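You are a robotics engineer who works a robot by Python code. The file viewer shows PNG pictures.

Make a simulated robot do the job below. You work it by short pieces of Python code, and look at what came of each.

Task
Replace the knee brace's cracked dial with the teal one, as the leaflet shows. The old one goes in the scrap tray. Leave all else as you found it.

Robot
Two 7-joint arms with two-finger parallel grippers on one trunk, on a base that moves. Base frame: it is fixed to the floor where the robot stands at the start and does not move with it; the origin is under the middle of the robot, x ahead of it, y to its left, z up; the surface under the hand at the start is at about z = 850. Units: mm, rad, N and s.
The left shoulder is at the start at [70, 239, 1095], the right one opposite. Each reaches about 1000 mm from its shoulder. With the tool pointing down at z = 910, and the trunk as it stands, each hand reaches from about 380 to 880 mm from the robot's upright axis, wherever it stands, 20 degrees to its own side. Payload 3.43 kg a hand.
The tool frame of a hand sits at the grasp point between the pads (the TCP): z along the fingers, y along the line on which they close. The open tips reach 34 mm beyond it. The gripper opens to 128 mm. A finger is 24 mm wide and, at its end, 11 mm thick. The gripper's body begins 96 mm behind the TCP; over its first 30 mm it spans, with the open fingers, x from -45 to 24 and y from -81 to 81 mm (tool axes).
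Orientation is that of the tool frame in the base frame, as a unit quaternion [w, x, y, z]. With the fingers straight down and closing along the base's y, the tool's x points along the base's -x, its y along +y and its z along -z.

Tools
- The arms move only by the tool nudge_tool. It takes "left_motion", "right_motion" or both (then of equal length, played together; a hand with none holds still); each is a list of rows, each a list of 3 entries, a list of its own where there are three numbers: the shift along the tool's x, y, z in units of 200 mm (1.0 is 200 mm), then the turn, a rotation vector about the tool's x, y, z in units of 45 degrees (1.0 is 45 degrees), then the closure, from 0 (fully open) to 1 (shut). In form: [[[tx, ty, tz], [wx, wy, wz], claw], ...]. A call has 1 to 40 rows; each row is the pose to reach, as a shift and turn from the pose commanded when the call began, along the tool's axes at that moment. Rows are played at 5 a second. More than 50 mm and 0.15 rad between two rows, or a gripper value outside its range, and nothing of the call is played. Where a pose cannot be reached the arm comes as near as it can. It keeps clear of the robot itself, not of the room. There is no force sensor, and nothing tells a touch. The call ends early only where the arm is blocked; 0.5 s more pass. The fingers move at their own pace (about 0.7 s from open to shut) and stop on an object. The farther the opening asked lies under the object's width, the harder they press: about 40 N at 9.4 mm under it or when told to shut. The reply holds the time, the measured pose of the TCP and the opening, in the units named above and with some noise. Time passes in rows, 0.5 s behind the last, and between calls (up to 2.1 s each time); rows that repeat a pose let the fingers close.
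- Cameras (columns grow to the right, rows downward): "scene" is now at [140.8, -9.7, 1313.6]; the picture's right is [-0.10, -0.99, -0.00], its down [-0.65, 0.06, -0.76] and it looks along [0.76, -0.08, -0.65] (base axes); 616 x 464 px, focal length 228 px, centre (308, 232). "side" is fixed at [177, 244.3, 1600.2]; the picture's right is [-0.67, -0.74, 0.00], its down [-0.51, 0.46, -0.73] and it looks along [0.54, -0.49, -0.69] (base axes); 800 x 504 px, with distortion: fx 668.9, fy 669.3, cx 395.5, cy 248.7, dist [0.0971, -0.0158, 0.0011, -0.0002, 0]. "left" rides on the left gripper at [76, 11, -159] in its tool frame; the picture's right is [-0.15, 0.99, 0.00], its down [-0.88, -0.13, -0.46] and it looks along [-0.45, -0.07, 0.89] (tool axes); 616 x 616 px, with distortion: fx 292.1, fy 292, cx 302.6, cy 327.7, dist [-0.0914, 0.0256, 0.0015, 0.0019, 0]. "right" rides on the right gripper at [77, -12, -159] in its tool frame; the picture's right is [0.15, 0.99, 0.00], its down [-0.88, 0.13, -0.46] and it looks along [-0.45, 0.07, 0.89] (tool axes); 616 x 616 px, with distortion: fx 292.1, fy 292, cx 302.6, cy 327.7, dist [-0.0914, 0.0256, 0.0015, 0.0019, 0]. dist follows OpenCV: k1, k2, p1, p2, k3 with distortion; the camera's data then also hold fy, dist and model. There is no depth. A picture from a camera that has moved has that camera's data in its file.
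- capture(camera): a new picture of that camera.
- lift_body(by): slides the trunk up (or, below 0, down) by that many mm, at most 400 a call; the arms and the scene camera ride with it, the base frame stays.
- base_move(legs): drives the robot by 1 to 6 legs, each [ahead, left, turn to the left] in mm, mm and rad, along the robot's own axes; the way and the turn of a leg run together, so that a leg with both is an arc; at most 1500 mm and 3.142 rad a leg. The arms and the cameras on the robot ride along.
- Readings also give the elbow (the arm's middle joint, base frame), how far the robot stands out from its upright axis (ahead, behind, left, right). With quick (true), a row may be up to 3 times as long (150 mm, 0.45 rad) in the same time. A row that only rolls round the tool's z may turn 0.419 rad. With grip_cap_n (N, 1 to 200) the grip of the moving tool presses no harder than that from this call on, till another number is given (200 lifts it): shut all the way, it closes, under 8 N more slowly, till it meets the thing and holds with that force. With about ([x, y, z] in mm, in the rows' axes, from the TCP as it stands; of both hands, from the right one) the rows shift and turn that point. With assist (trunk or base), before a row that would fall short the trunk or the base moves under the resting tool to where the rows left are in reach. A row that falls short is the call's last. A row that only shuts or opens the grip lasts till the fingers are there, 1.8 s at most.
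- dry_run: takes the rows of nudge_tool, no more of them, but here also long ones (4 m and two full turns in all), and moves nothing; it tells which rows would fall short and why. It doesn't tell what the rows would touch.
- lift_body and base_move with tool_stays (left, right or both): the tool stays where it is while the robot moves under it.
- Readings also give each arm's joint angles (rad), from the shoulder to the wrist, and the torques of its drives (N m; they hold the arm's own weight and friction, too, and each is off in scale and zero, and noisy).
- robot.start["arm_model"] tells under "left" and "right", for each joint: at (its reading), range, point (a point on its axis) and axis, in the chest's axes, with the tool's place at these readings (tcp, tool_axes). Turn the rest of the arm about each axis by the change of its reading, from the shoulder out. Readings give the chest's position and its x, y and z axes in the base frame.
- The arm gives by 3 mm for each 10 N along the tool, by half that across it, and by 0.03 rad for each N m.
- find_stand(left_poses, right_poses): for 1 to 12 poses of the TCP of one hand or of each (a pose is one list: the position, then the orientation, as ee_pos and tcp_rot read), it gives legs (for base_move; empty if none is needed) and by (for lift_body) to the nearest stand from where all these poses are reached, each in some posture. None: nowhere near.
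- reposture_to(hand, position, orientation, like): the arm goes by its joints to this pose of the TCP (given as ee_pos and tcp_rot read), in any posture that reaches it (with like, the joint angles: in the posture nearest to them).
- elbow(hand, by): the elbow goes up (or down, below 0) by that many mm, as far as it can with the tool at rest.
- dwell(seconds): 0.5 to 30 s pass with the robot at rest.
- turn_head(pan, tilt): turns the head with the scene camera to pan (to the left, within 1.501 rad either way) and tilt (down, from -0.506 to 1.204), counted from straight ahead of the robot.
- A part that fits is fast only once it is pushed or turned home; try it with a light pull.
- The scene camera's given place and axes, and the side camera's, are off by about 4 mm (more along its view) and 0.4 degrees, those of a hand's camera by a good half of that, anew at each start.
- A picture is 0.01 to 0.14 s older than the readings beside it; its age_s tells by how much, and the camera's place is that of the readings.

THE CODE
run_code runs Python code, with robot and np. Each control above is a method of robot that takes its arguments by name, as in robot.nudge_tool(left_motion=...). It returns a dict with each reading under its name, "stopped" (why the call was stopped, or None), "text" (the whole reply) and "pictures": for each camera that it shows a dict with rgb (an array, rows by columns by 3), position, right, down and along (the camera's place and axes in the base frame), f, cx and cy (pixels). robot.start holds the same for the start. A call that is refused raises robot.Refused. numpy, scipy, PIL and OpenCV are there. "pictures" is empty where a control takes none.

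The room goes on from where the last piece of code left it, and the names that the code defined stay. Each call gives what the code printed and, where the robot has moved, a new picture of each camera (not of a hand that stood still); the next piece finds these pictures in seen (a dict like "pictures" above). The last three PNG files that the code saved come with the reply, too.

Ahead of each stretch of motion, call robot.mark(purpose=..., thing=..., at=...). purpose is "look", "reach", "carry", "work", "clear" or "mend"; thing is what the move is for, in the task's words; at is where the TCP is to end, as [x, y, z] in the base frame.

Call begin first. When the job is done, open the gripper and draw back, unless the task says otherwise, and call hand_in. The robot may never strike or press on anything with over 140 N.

Request:
begin()

```text
The code runs in /workdir/runs/start0.
time_s: 0.0
left_ee_pos: [568.3, 109.9, 1086.5]
left_tcp_rot: [0.0, 0.0, 1.0, 0.001]
left_width: 128.0
left_joint angles: [1.738, 0.447, -1.171, 1.698, -1.346, 2.011, -1.808]
left_joint torques: [27.02, -0.69, 8.88, -0.73, -0.05, 0.11, -0.12]
left_elbow: [463.4, 396.0, 1173.5]
right_ee_pos: [512.4, -341.1, 1116.5]
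right_tcp_rot: [-0.001, 0.0, 1.0, 0.0]
right_width: 127.9
right_joint angles: [1.944, 0.969, -1.342, 1.848, -1.192, 2.011, -2.15]
right_joint torques: [19.27, -3.94, 8.04, -0.86, 0.04, 0.05, -0.2]
right_elbow: [318.3, -575.6, 1199.6]
trunk travel left (down, up): [-575.0, 365.0]
robot x, y, heading: [0.1, -0.1, 0.003]
stands out: [617.0, 299.0, 476.0, 655.0]
chest position: [4.8, -0.3, 1094.1]
chest axes: [[1.0, 0.0, -0.0041], [0.0, 1.0, 0.0009], [0.0041, -0.0009, 1.0]]
head pan, tilt: [-0.099, 0.702]
at 0 s; pictures: scene, right, left, side
```

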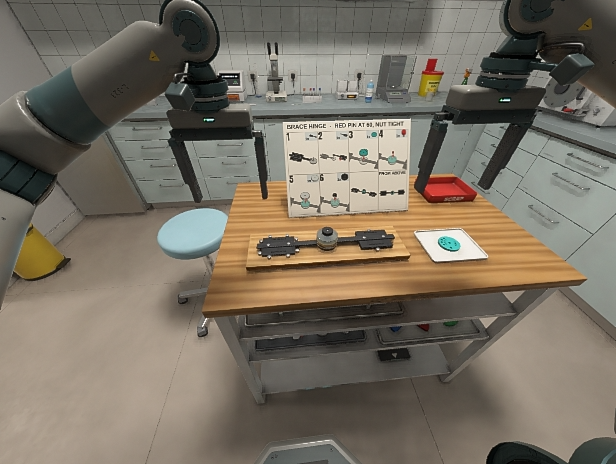

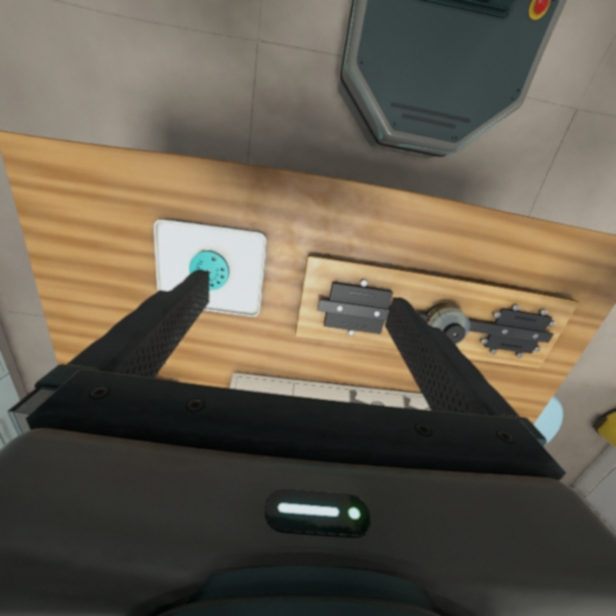

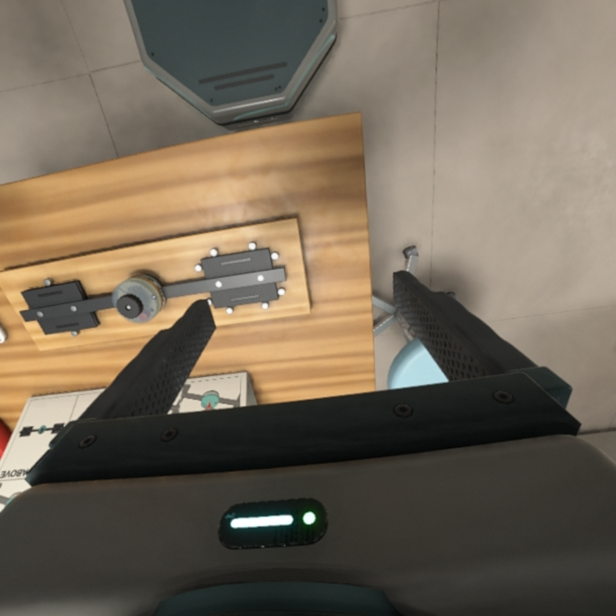

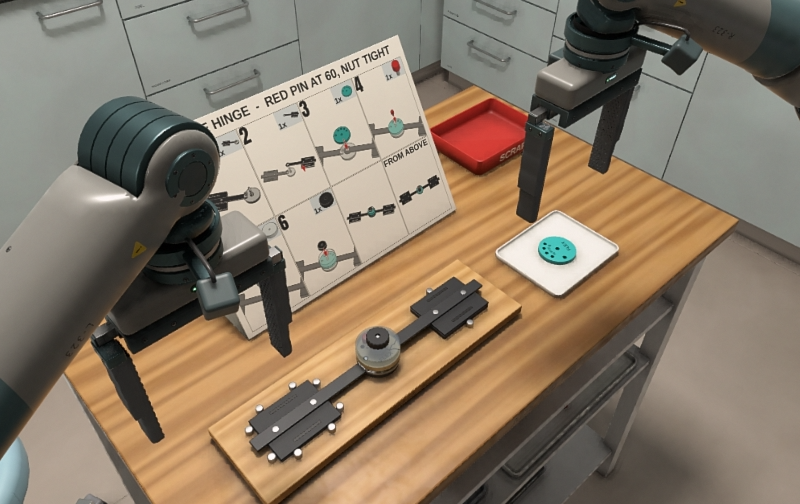

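```python
from PIL import Image
import cv2, json
print(robot.start.keys())
P=robot.start['pictures']
for k,v in P.items():
    print(k,{a:(b if a!='rgb' else b.shape) for a,b in v.items()})
def crop(img,box,s,name):
    im=Image.fromarray(img).crop(box); im=im.resize((int(im.width*s),int(im.height*s)),Image.LANCZOS); im.save(name)
crop(P['scene']['rgb'],(275,110,425,225),7,'a.png')
crop(P['side']['rgb'],(190,25,470,345),4,'b.png')
crop(P['side']['rgb'],(230,200,630,480),3,'c.png')
print(robot.start['arm_model'])
```

```text
dict_keys(['stopped', 'text', 'time_s', 'left_ee_pos', 'left_tcp_rot', 'left_width', 'left_joint angles', 'left_joint torques', 'left_elbow', 'right_ee_pos', 'right_tcp_rot', 'right_width', 'right_joint angles', 'right_joint torques', 'right_elbow', 'trunk travel left (down, up)', 'robot x, y, heading', 'stands out', 'chest position', 'chest axes', 'head pan, tilt', 'pictures', 'arm_model'])
scene {'position': array([ 140.8,   -9.7, 1313.6]), 'right': array([-9.94e-02, -9.95e-01, -5.00e-04]), 'down': array([-0.6451,  0.0649, -0.7614]), 'along': array([ 0.7576, -0.0754, -0.6483]), 'f': 227.8, 'cx': 308.0, 'cy': 232.0, 'age_s': 0.026, 'rgb': (464, 616, 3)}
right {'position': array([ 437.2, -351.7, 1275.1]), 'right': array([-1.482e-01,  9.890e-01, -2.000e-04]), 'down': array([0.8806, 0.132 , 0.4553]), 'along': array([ 0.4502,  0.0673, -0.8904]), 'f': 292.1, 'cx': 302.6, 'cy': 327.7, 'fy': 292.0, 'dist': array([-0.0914,  0.0256,  0.0015,  0.0019,  0.    ]), 'model': 'radial', 'age_s': 0.035, 'rgb': (616, 616, 3)}
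left {'position': array([ 493.5,  120.8, 1244.9]), 'right': array([0.1461, 0.9893, 0.0018]), 'down': array([ 0.88  , -0.1308,  0.4566]), 'along': array([ 0.4519, -0.0651, -0.8896]), 'f': 292.1, 'cx': 302.6, 'cy': 327.7, 'fy': 292.0, 'dist': array([-0.0914,  0.0256,  0.0015,  0.0019,  0.    ]), 'model': 'radial', 'age_s': 0.042, 'rgb': (616, 616, 3)}
side {'position': array([ 177. ,  244.3, 1600.2]), 'right': array([-0.6723, -0.7402,  0.    ]), 'down': array([-0.5086,  0.462 , -0.7265]), 'along': array([ 0.5378, -0.4885, -0.6871]), 'f': 668.9, 'cx': 395.5, 'cy': 248.7, 'fy': 669.3, 'dist': array([ 0.0971, -0.0158,  0.0011, -0.0002,  0.    ]), 'model': 'radial', 'age_s': 0.041, 'rgb': (504, 800, 3)}
{'left': {'at': [1.73782, 0.44611, -1.17181, 1.69803, -1.34513, 2.01044, -1.80851], 'range': [[-1.15192, 2.96706], [-0.40143, 2.56563], [-2.56563, 2.56563], [0.03491, 2.51327], [-2.86234, 2.86234], [-2.00713, 2.00713], [-3.00197, 3.00197]], 'point': [[65.5, 164.3, 0.5], [65.5, 240.4, 0.4], [179.8, 295.9, 20.1], [457.0, 398.2, 80.8], [509.7, 314.1, 133.7], [557.8, 112.9, 231.7], [558.3, 112.8, 176.7]], 'axis': [[0.0, -1.0, 0.0009], [-0.1703, 0.0009, 0.9854], [-0.889, -0.4316, -0.1533], [0.3221, -0.3512, -0.8792], [-0.2101, 0.879, -0.4281], [0.9718, 0.2359, 0.0072], [-0.0077, 0.001, 1.0]], 'slides': [False, False, False, False, False, False, False], 'tcp': [559.6, 112.6, -4.3], 'tool_axes': [[-1.0, -0.0003, -0.0077], [-0.0003, 1.0, -0.001], [0.0077, -0.001, -1.0]]}, 'right': {'at': [1.94465, 0.96813, -1.34268, 1.84883, -1.19154, 2.01079, -2.15042], 'range': [[-1.15192, 2.96706], [-0.40143, 2.56563], [-2.56563, 2.56563], [0.03491, 2.51327], [-2.86234, 2.86234], [-2.00713, 2.00713], [-3.00197, 3.00197]], 'point': [[65.5, -162.3, 0.8], [65.5, -238.4, 0.9], [133.2, -344.3, 27.8], [312.8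, -573.3, 107.3], [388.3, -512.6, 164.6], [501.0, -339.2, 262.7], [501.4, -339.3, 207.7]], 'axis': [[0.0, -1.0, 0.0009], [0.369, -0.0009, -0.9294], [0.5268, -0.8237, 0.2099], [-0.5326, -0.1274, 0.8367], [0.4924, 0.7575, 0.4287], [-0.8367, 0.5477, -0.0067], [0.0072, -0.0011, -1.0]], 'slides': [False, False, False, False, False, False, False], 'tcp': [502.7, -339.5, 26.7], 'tool_axes': [[-1.0, -0.0001, -0.0072], [-0.0001, 1.0, -0.0011], [0.0072, -0.0011, -1.0]]}}
at 0 s; pictures: a.png, b.png, c.png
```

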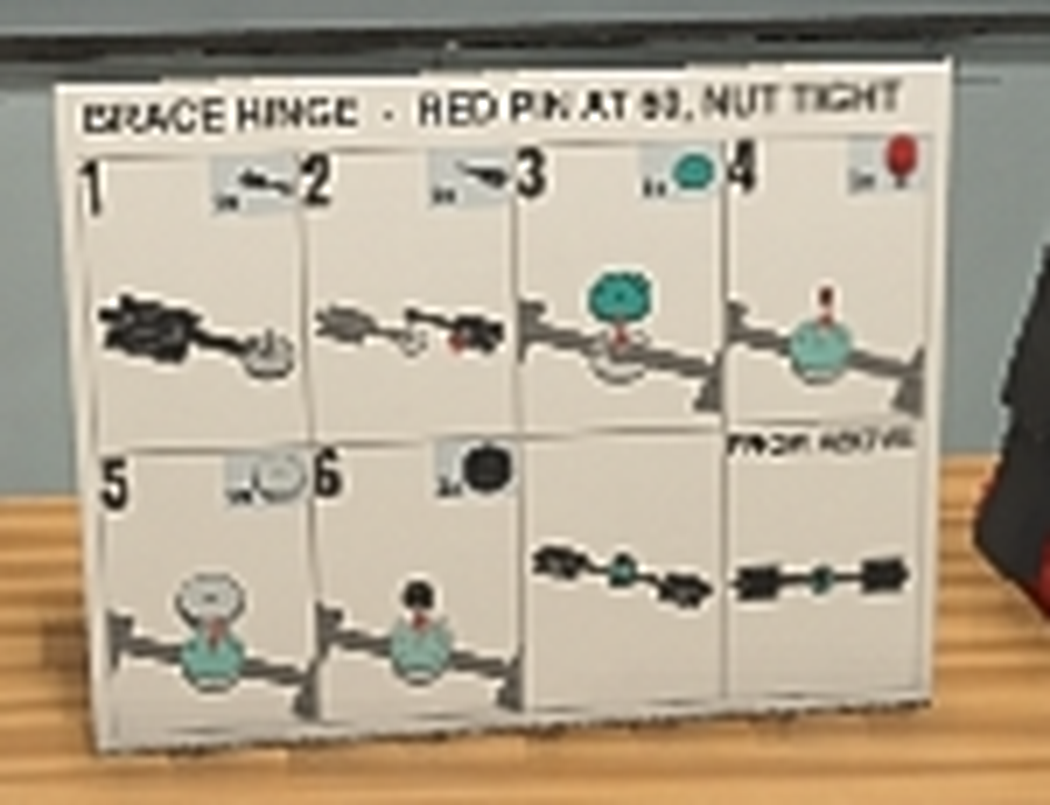

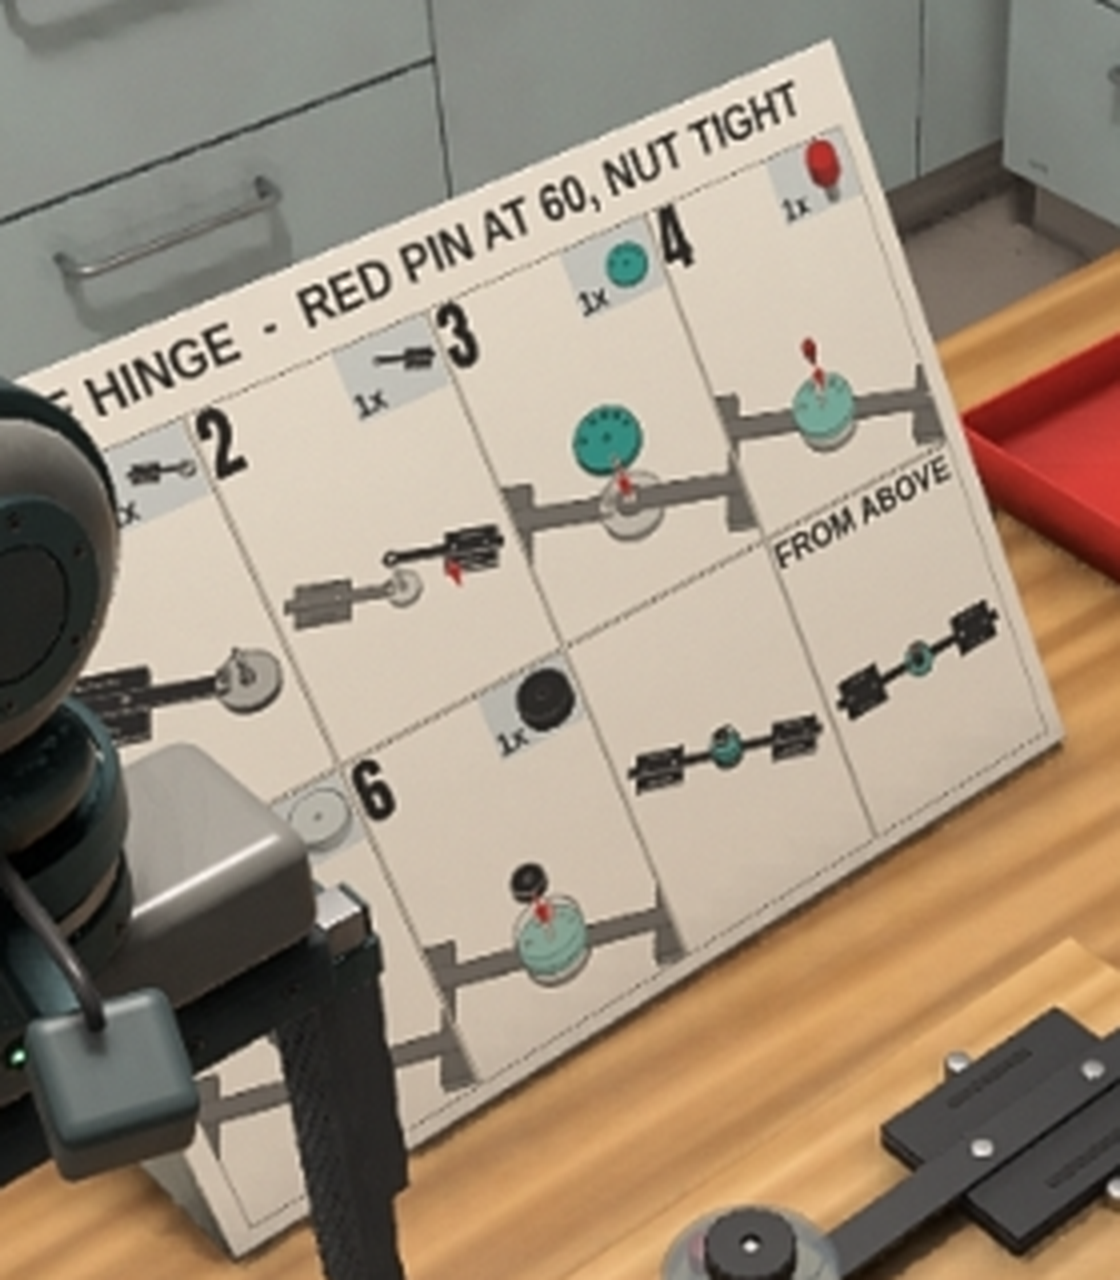

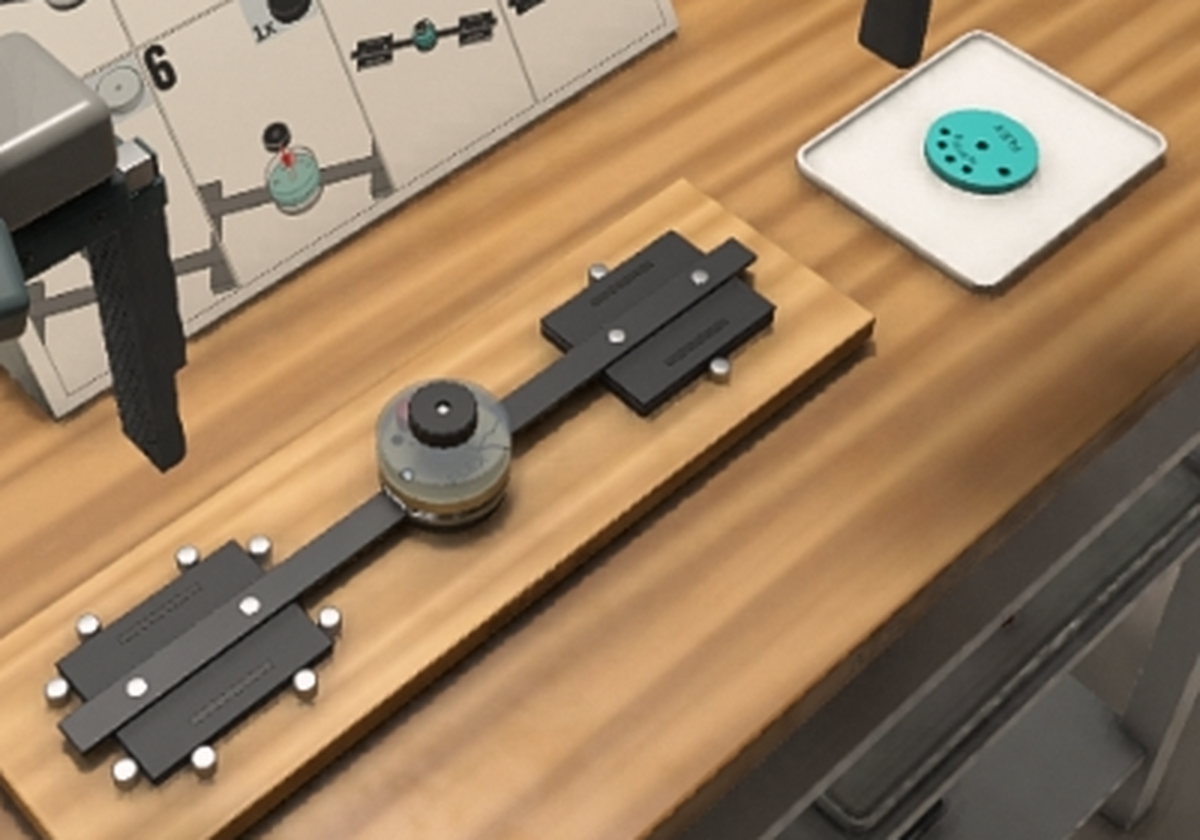

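```python
def cap(cam,n=1):
    ims=[]
    for i in range(n):
        r=robot.capture(camera=cam); p=r['pictures'][cam]; ims.append(p['rgb'].astype(float))
    q=dict(p); q['rgb']=np.clip(np.mean(ims,0)+.5,0,255).astype(np.uint8); q['r']=r
    return q
S0=cap('side',8); L0=cap('left',8); R0=cap('right',8); C0=cap('scene',8)
def cr(img,box,s):
    im=Image.fromarray(img).crop(box); return im.resize((int(im.width*s),int(im.height*s)),Image.BICUBIC)
def montage(ims,name,cols=None):
    cols=cols or len(ims); rows=(len(ims)+cols-1)//cols
    w=max(i.width for i in ims); h=max(i.height for i in ims)
    M=Image.new('RGB',(w*cols,h*rows))
    for k,i in enumerate(ims): M.paste(i,((k%cols)*w,(k//cols)*h))
    M.save(name)
montage([cr(S0['rgb'],(343,315,413,385),10),cr(S0['rgb'],(523,215,593,285),10)],'a.png')
montage([cr(L0['rgb'],(103,262,173,332),10),cr(R0['rgb'],(175,235,245,305),10)],'b.png')
montage([cr(C0['rgb'],(302,213,352,263),14),cr(R0['rgb'],(413,288,483,358),10)],'c.png')
print(S0['r']['time_s'])
```

```text
Traceback (most recent call last):
  File "code2", line 20, in <module>
    print(S0['r']['time_s'])
          ~~~~~~~^^^^^^^^^^
KeyError: 'time_s'
at 0 s; pictures: a.png, b.png, c.png
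```

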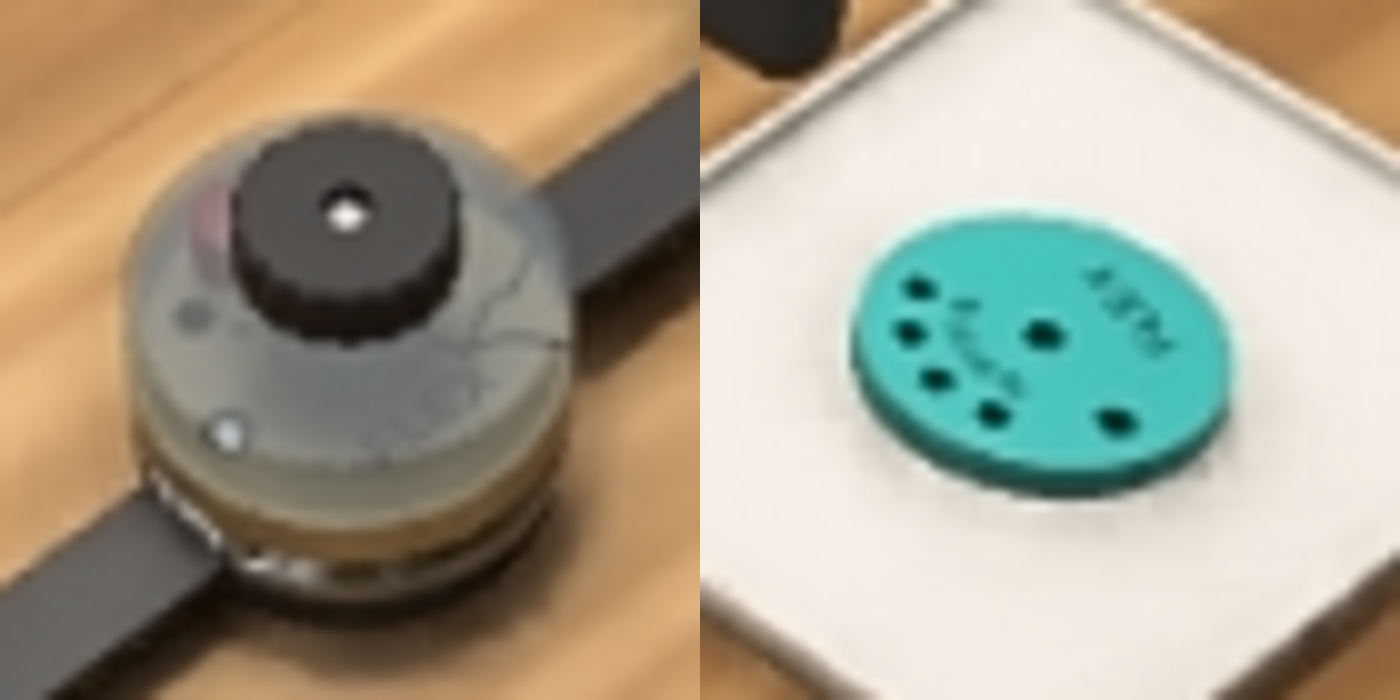

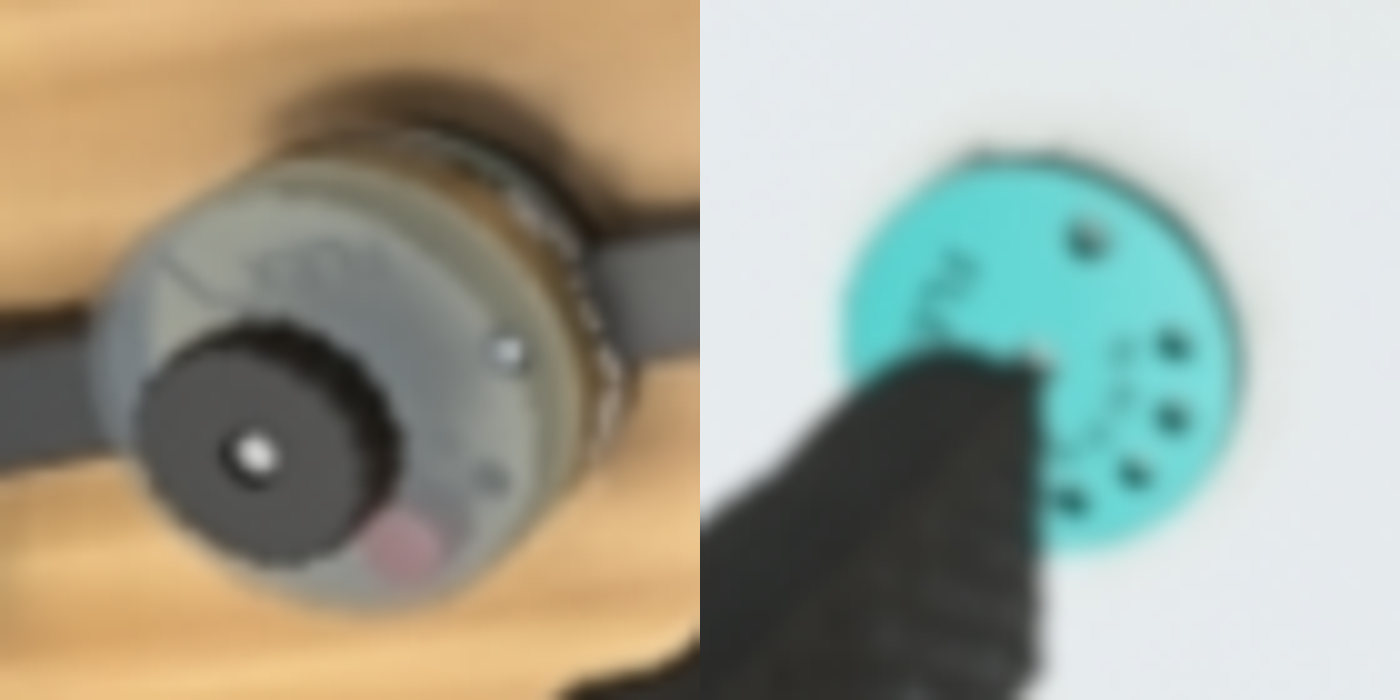

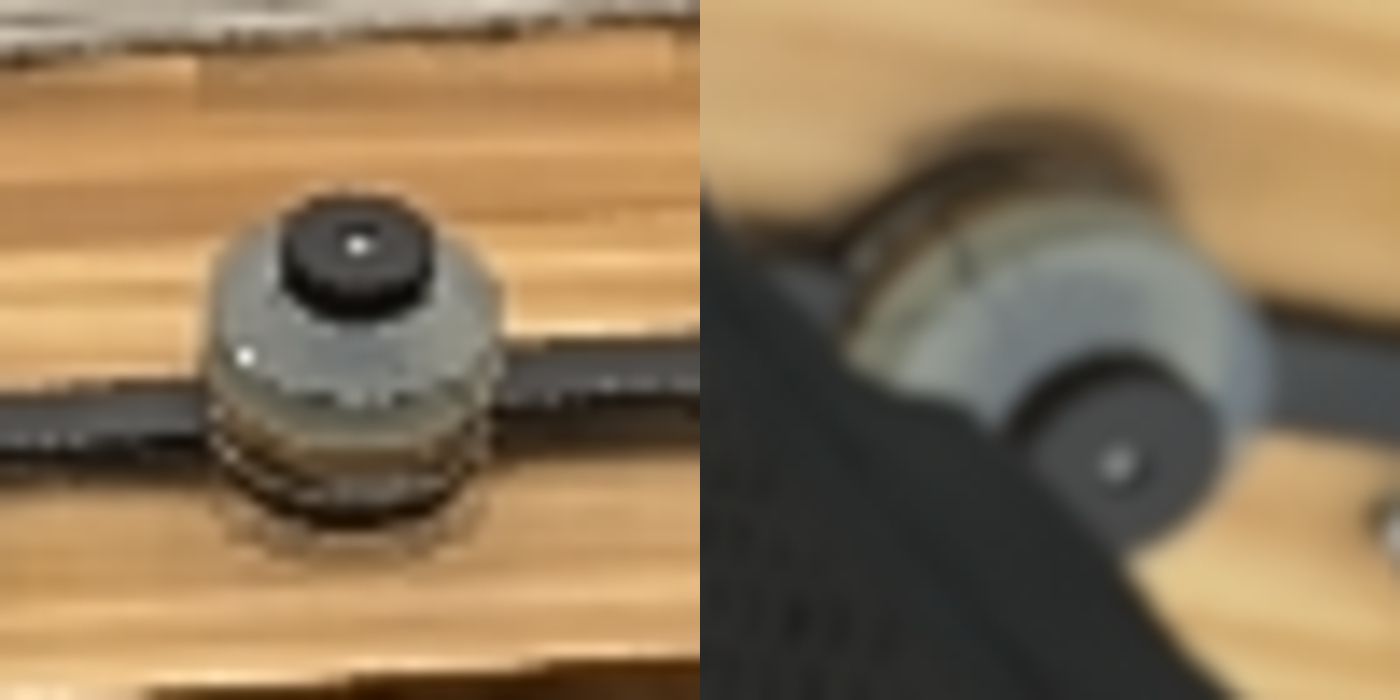

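```python
from scipy.spatial.transform import Rotation as Rot
from scipy.optimize import least_squares
np.set_printoptions(precision=2,suppress=True,linewidth=160)
def KD(p):
    K=np.array([[p['f'],0,p['cx']],[0,p.get('fy',p['f']),p['cy']],[0,0,1.]]); D=np.array(p.get('dist',np.zeros(5)),float); return K,D
def Rc(p):
    M=np.array([p['right'],p['down'],p['along']],float); u,s,vt=np.linalg.svd(M); return u@vt
def proj(p,X):
    X=np.atleast_2d(np.array(X,float)); K,D=KD(p); Y=(X-p['position'])@Rc(p).T
    uv,_=cv2.projectPoints(Y.reshape(-1,1,3),np.zeros(3),np.zeros(3),K,D); return uv.reshape(-1,2)
def ray(p,uv):
    K,D=KD(p); n=cv2.undistortPointsIter(np.array(uv,float).reshape(-1,1,2),K,D,None,None,(3,50,1e-9)).reshape(-1,2)
    d=np.c_[n,np.ones(len(n))]@Rc(p); return d/np.linalg.norm(d,axis=1,keepdims=True)
def onz(p,uv,z):
    d=ray(p,uv); t=(z-p['position'][2])/d[:,2]; return p['position']+d*t[:,None]
def tri(obs):
    A=np.zeros((3,3)); b=np.zeros(3)
    for p,uv in obs:
        d=ray(p,uv)[0]; M=np.eye(3)-np.outer(d,d); A+=M; b+=M@p['position']
    X=np.linalg.solve(A,b)
    return X,[np.round(proj(p,X)[0]-uv,1) for p,uv in obs]
# pixel coordinates from crops: (x0+X/s-0.5)
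def px(box,s,X,Y): return np.array([box[0]+X/s-.5,box[1]+Y/s-.5])
print('stud top',tri([(S0,px((343,315),10,346,215)),(L0,px((103,262),10,255,455)),(C0,px((302,213),14,358,244)),(R0,px((413,288),10,418,463))]))
print('stud top hands',tri([(L0,px((103,262),10,255,455)),(R0,px((413,288),10,418,463))]))
print('peg',tri([(S0,px((343,315),10,228,435)),(L0,px((103,262),10,508,350)),(C0,px((302,213),14,246,356))]))
print('teal c',tri([(S0,px((523,215),10,343,334)),(R0,px((175,235),10,338,358))]))
print('teal peg hole',tri([(S0,px((523,215),10,416,422)),(R0,px((175,235),10,386,240))]))
for a,b in [((293,413),(473,345)),((235,378),(472,417)),((208,331),(434,474)),((218,288),(370,500))]:
    print(tri([(S0,px((523,215),10,*a)),(R0,px((175,235),10,*b))]))
Image.fromarray(S0['rgb']).resize((1600,1008),Image.BICUBIC).save('a.png')
Image.fromarray(L0['rgb']).resize((1232,1232),Image.BICUBIC).save('b.png')
Image.fromarray(R0['rgb']).resize((1232,1232),Image.BICUBIC).save('c.png')
```

```text
stud top (array([ 597.65, -109.53,  923.18]), [array([2.2, 1.5]), array([2. , 0.5]), array([1.2, 0.6]), array([1.8, 3.3])])
stud top hands (array([ 595.57, -112.67,  921.26]), [array([-0.1, -1.3]), array([-0.3,  1.1])])
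peg (array([595.14, -85.18, 903.  ]), [array([1.3, 0.7]), array([1.1, 0.3]), array([ 0.1, -0.5])])
teal c (array([ 575.82, -468.69,  866.62]), [array([2.4, 1.3]), array([0.6, 2.9])])
teal peg hole (array([ 557.17, -462.44,  865.27]), [array([2.1, 1. ]), array([0.6, 2.5])])
(array([ 571.01, -449.5 ,  865.44]), [array([2.1, 1.2]), array([0.5, 2.5])])
(array([ 582.22, -449.48,  864.9 ]), [array([2.1, 1.2]), array([0.5, 2.5])])
(array([ 591.93, -454.95,  864.74]), [array([2.1, 1.3]), array([0.4, 2.5])])
(array([ 597.57, -464.64,  864.12]), [array([2. , 1.3]), array([0.4, 2.5])])
at 0 s; pictures: a.png, b.png, c.png
```

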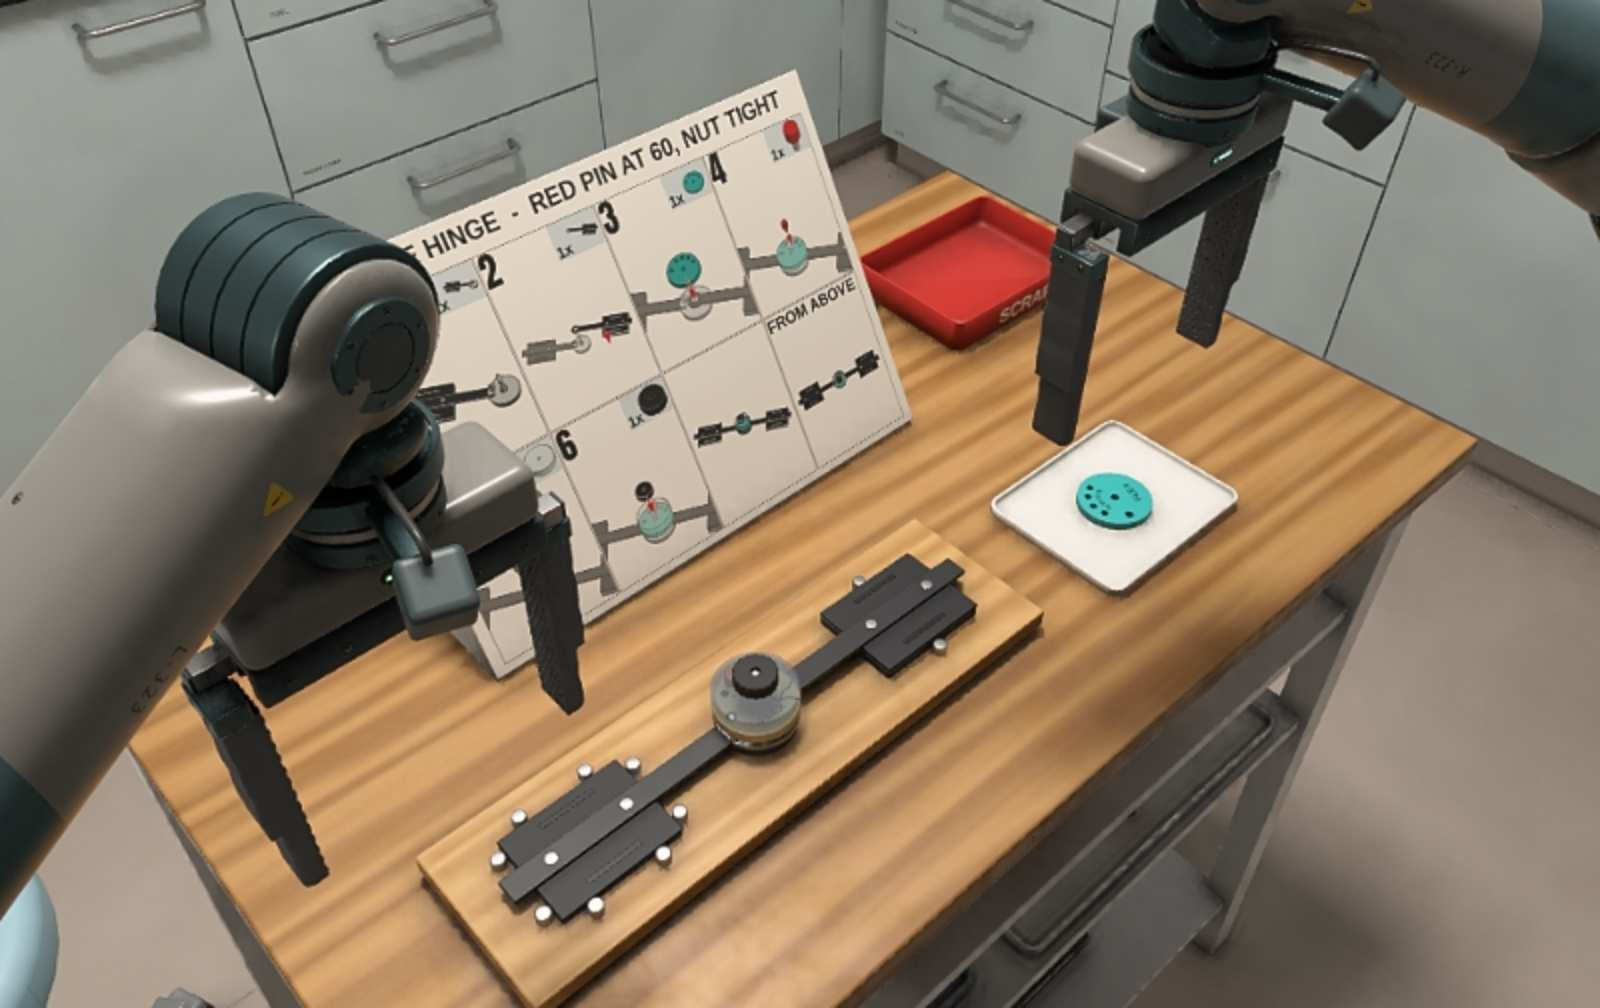

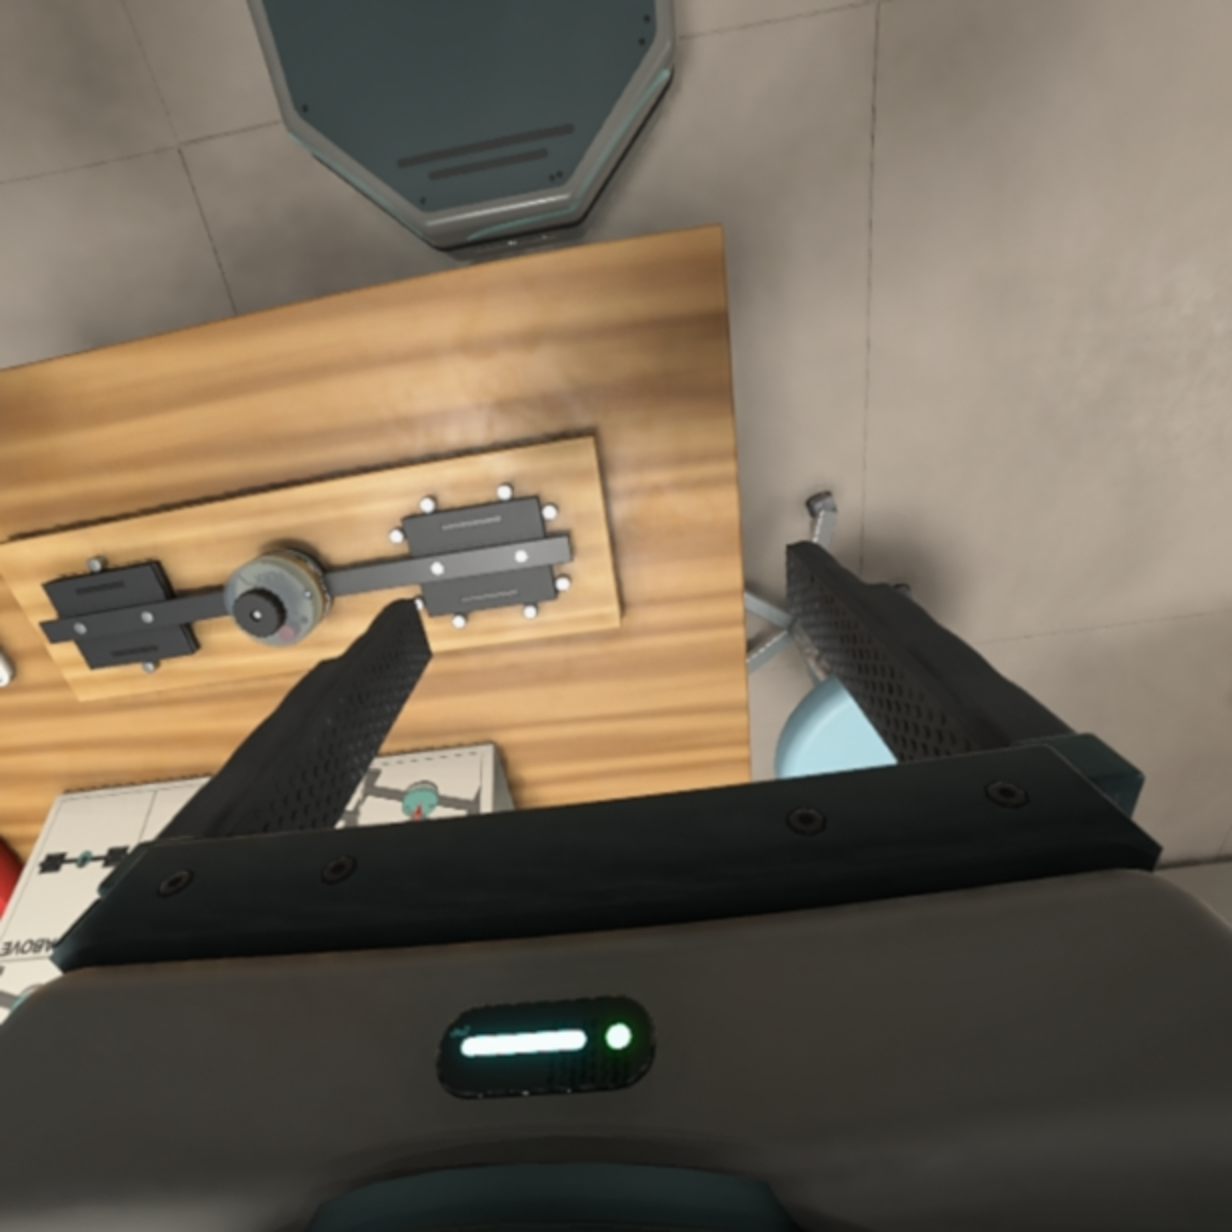

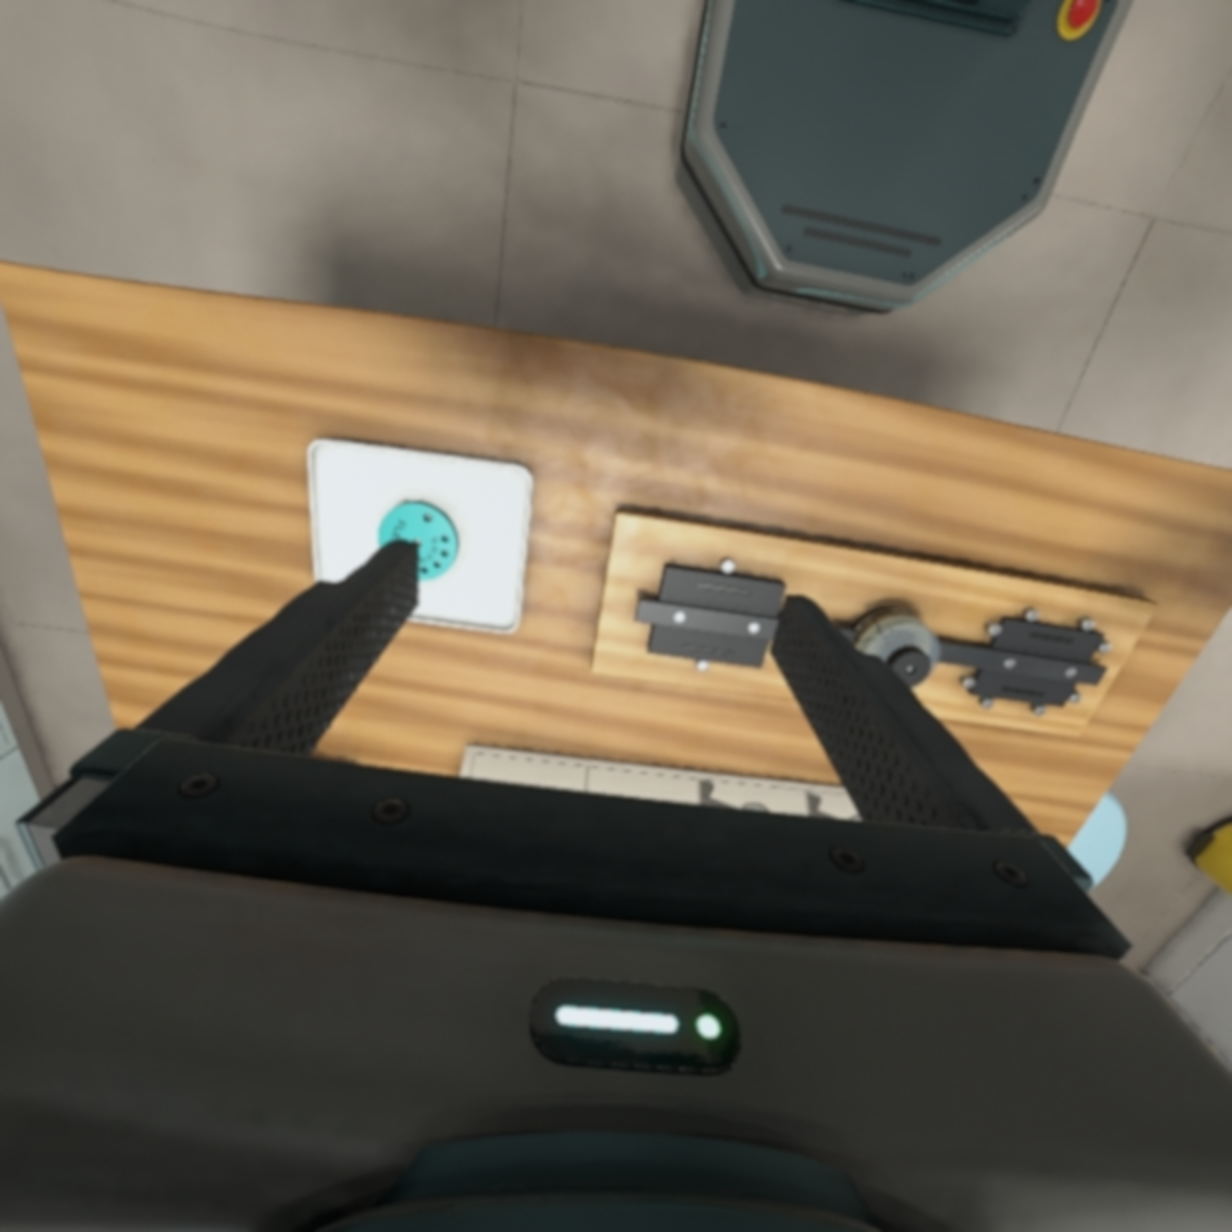

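```python
def blob(p,uv,r=4,dark=False,thr=0.5):
    g=p['rgb'].astype(float).min(2) if not dark else -p['rgb'].astype(float).mean(2)
    u,v=uv
    for it in range(4):
        x0,y0=int(round(u)),int(round(v)); R=int(np.ceil(r))+1
        W=g[y0-R:y0+R+1,x0-R:x0+R+1]; yy,xx=np.mgrid[y0-R:y0+R+1,x0-R:x0+R+1]
        m=((xx-u)**2+(yy-v)**2)<=r*r
        lo=np.percentile(W[m],15); hi=W[m].max(); w=np.clip(W-(lo+thr*(hi-lo)),0,None)*m
        u,v=(w*xx).sum()/w.sum(),(w*yy).sum()/w.sum()
    return np.array([u,v])
h=lambda x,y:np.array([x/2-.5,y/2-.5])
obsS={'r1':h(551,858),'r2':h(626,804),'r3':h(871,624),'r4':h(927,585),'p1':h(498,860),'p2':h(519,817),'p3':h(585,771),'p4':h(633,764),'p5':h(680,812),'p6':h(663,854),'p7':h(596,905),'p8':h(543,914),'p9':h(859,581),'p10':h(940,646),'stud':h(755,673)}
obsL={'r1':h(521,556),'r2':h(437,568),'r3':h(147,617),'r4':h(80,628),'p1':h(563,583),'p2':h(530,611),'p3':h(459,621),'p5':h(397,536),'p6':h(428,504),'p7':h(504,491),'p8':h(550,511),'p9':h(150,667),'p10':h(95,565),'stud':h(257,615)}
obsR={'r1':h(1071,672),'r2':h(1010,663),'r3':h(754,628),'r4':h(679,617),'p1':h(1075,699),'p2':h(1041,711),'p3':h(987,704),'p4':h(968,682),'p5':h(995,630),'p6':h(1032,615),'p7':h(1088,625),'p8':h(1105,648),'p9':h(703,665),'p10':h(728,566),'stud':h(909,668)}
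for p,o in((S0,obsS),(L0,obsL),(R0,obsR)):
    for k in o: o[k]=blob(p,o[k],r=4 if k!='stud' else 2.5)
for k in obsS:
    ob=[(p,o[k]) for p,o in((S0,obsS),(L0,obsL),(R0,obsR)) if k in o]
    print(k,*tri(ob), tri(ob[1:])[0] if len(ob)>2 else '')
# leaflet, table, tray corners from side+scene
print('leaf TR',tri([(S0,h(797,70)),(C0,px((275,110),7,950,60))]))
print('leaf BR',tri([(S0,h(911,423)),(C0,px((275,110),7,932,703)),(L0,h(58,797)),(R0,h(468,745))]))
print('leaf BL',tri([(S0,h(499,680)),(C0,px((275,110),7,98,750)),(L0,h(495,743))]))
print('table FR',tri([(S0,h(1478,440)),(C0,np.array([586,279.]))]))
print('table FL',tri([(L0,h(721,225)),(C0,np.array([203,312.]))]))
print('board',tri([(S0,h(417,860)),(L0,h(620,625)),(R0,h(1080,735))]),tri([(S0,h(1043,614)),(R0,h(618,512))]),tri([(S0,h(916,520)),(R0,h(592,672)),(L0,h(77,700))]))
Image.fromarray(C0['rgb']).crop((190,100,610,330)).resize((1680,920),Image.BICUBIC).save('a.png')
```

```text
r1 [598.37  52.   881.89] [array([3.2, 1.7]), array([1.2, 0. ]), array([0. , 2.3])] [596.47  50.61 881.35]
r2 [598.34  -4.3  881.74] [array([3.3, 1.6]), array([1.3, 0.3]), array([0.2, 2.3])] [596.35  -5.81 881.18]
r3 [ 597.54 -217.64  887.23] [array([2.7, 1.3]), array([1. , 0.3]), array([0.4, 2.3])] [ 595.75 -218.91  886.61]
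r4 [ 597.26 -273.32  887.68] [array([2.6, 1.2]), array([0.9, 0.3]), array([0.4, 2.3])] [ 595.48 -274.58  886.99]
p1 [623.17  74.45 876.13] [array([3.1, 1.9]), array([1.1, 0. ]), array([0. , 2.3])] [621.24  73.19 875.54]
p2 [639.48  48.9  876.67] [array([3. , 1.6]), array([ 1.1, -0.1]), array([-0. ,  2.2])] [637.54  47.54 876.35]
p3 [639.05  -1.21 877.33] [array([3.1, 1.5]), array([1.3, 0.1]), array([0.1, 2.2])] [637.01  -2.7  877.06]
p4 [623.58 -25.89 875.47] [array([2. , 2.3]), array([0. , 2.4])] 
p5 [574.17 -26.78 877.68] [array([3.2, 1.5]), array([1.1, 0.3]), array([0.2, 2.2])] [572.31 -28.16 876.95]
p6 [557.64  -1.23 877.63] [array([3.3, 1.6]), array([1.2, 0.4]), array([0.2, 2.2])] [555.78  -2.62 876.85]
p7 [557.64  49.07 877.77] [array([3.4, 1.9]), array([1.1, 0.4]), array([0.2, 2.3])] [555.73  47.82 876.74]
p8 [574.02  74.88 877.85] [array([3.4, 1.9]), array([1.1, 0.1]), array([0. , 2.4])] [572.12  73.59 877.04]
p9 [ 638.14 -245.6   878.33] [array([2.5, 1.2]), array([1. , 0.3]), array([0.4, 2. ])] [ 636.34 -246.77  877.89]
p10 [ 557.07 -245.24  878.72] [array([2.7, 1.4]), array([0.6, 0.4]), array([0.5, 2.4])] [ 555.29 -246.49  877.66]
stud [ 597.57 -111.02  921.68] [array([3.1, 1.6]), array([1.3, 0.2]), array([0.4, 2.6])] [ 595.64 -112.47  921.05]
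leaf TR (array([ 912.19, -425.54, 1116.42]), [array([-1.5,  1.9]), array([ 1.1, -0.8])])
leaf BR (array([ 757.54, -424.64,  857.22]), [array([1.6, 0.1]), array([ 1.2, -0.1]), array([ 2.5, -1.1]), array([1.4, 2.3])])
leaf BL (array([753.21,  -5.68, 862.63]), [array([1.3, 0.6]), array([ 0. , -0.1]), array([0.8, 0.7])])
table FR (array([ 437.2 , -770.63,  837.9 ]), [array([-2.9,  1.4]), array([ 2.9, -0.1])])
table FL (array([430.08, 195.1 , 854.32]), [array([-0.9,  0.5]), array([-0.5,  0.1])])
board (array([662.04, 108.48, 867.54]), [array([3.2, 1.5]), array([ 1.4, -0.1]), array([-0.1,  2. ])]) (array([ 532.78, -328.65,  869.19]), [array([2.1, 1.2]), array([0.4, 2.5])]) (array([ 659.15, -329.06,  872.85]), [array([2.6, 1. ]), array([0.5, 1.9]), array([1.1, 0.4])])
at 0 s; pictures: a.png
```

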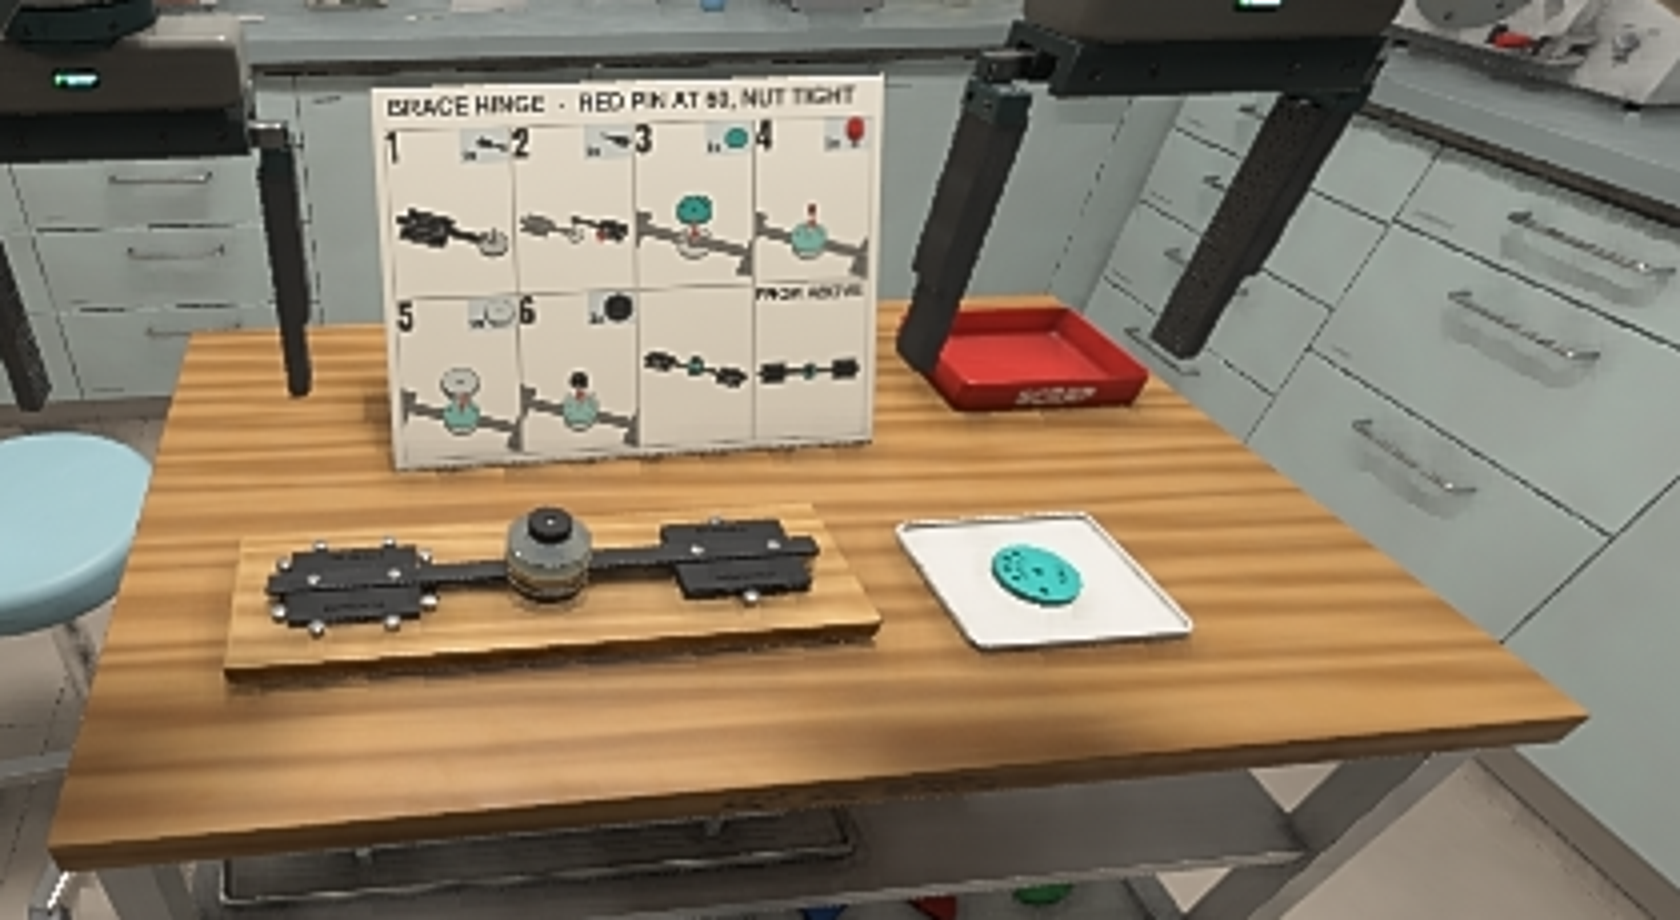

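```python
from PIL import ImageDraw
def q2R(q): return Rot.from_quat([q[1],q[2],q[3],q[0]])
def Rdown(yaw):  # yaw: CCW from above, 0 = start orientation
    return Rot.from_euler('z',yaw)*Rot.from_matrix(np.diag([-1.,1,-1]))
st=robot.start
for hand,p in (('left',L0),('right',R0)):
    T=np.array(st[hand+'_ee_pos']); R=q2R(st[hand+'_tcp_rot'])
    print(hand,R.inv().apply(p['position']-T), (Rc(p)@R.as_matrix()).round(4).tolist())
def overlay(p,pts,box,s,col=(255,0,0),lines=None):
    im=cr(p['rgb'],box,s); d=ImageDraw.Draw(im)
    f=lambda uv:((uv[0]+.5-box[0])*s,(uv[1]+.5-box[1])*s)
    if pts is not None and len(pts):
        for uv in proj(p,pts):
            x,y=f(uv); d.ellipse([x-2,y-2,x+2,y+2],fill=col)
    for l in (lines or []):
        d.line([f(uv) for uv in proj(p,l)],fill=(0,255,0),width=1)
    return im
def gam(p,g=0.5):
    q=dict(p); q['rgb']=(255*(p['rgb']/255.)**g).astype(np.uint8); return q
ims=[]
for hand,p,boxes in (('left',L0,[(160,280,240,360),(375,255,455,335)]),('right',R0,[(150,255,230,335),(365,280,445,360)])):
    T=np.array(st[hand+'_ee_pos']); R=q2R(st[hand+'_tcp_rot'])
    pts=[T+R.apply([x,sy*y,34]) for x in(-12,12) for y in(64,75) for sy in(-1,1)]
    for b in boxes: ims.append(overlay(gam(p),pts,b,8))
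montage(ims,'a.png',2)
print(L0['r'].keys())
cmd={'left':[np.array(st['left_ee_pos']),Rdown(0)],'right':[np.array(st['right_ee_pos']),Rdown(0)]}
def row(hand,P,R,w):
    P0,R0_=cmd[hand]
    return [(R0_.inv().apply(np.array(P)-P0)/200).tolist(),((R0_.inv()*R).as_rotvec()/(np.pi/4)).tolist(),float(np.clip(1-w/128,0,1))]
rows=[row('left',[596,-112,1000],Rdown(-1.0),60),row('left',[596,-112,948],Rdown(-1.0),60)]+[row('left',[596,-112,948],Rdown(a),60) for a in (-1.5,-2.0,-1,0,1,2,3)]
r=robot.dry_run(left_motion=rows); print(r['text'])
```

```text
left [  74.8    11.22 -158.38] [[-0.1461, 0.9893, 0.0002], [-0.88, -0.1299, -0.4569], [-0.4519, -0.0669, 0.8895]]
right [  75.52  -10.6  -158.45] [[0.1482, 0.989, 0.0005], [-0.8796, 0.132, -0.457], [-0.452, 0.0673, 0.8895]]
dict_keys(['stopped', 'text', 'taken', 'pictures'])
left hand would fall short: row 3, 4, 5 (row 3: joint 7 at its end (1 is at the shoulder); short by 0.0 mm and 0.262 rad; another posture of the arm reaches the last pose; with assist the robot looks for a place from which the rows are in reach)
at 0 s; pictures: scene, side, a.png
```

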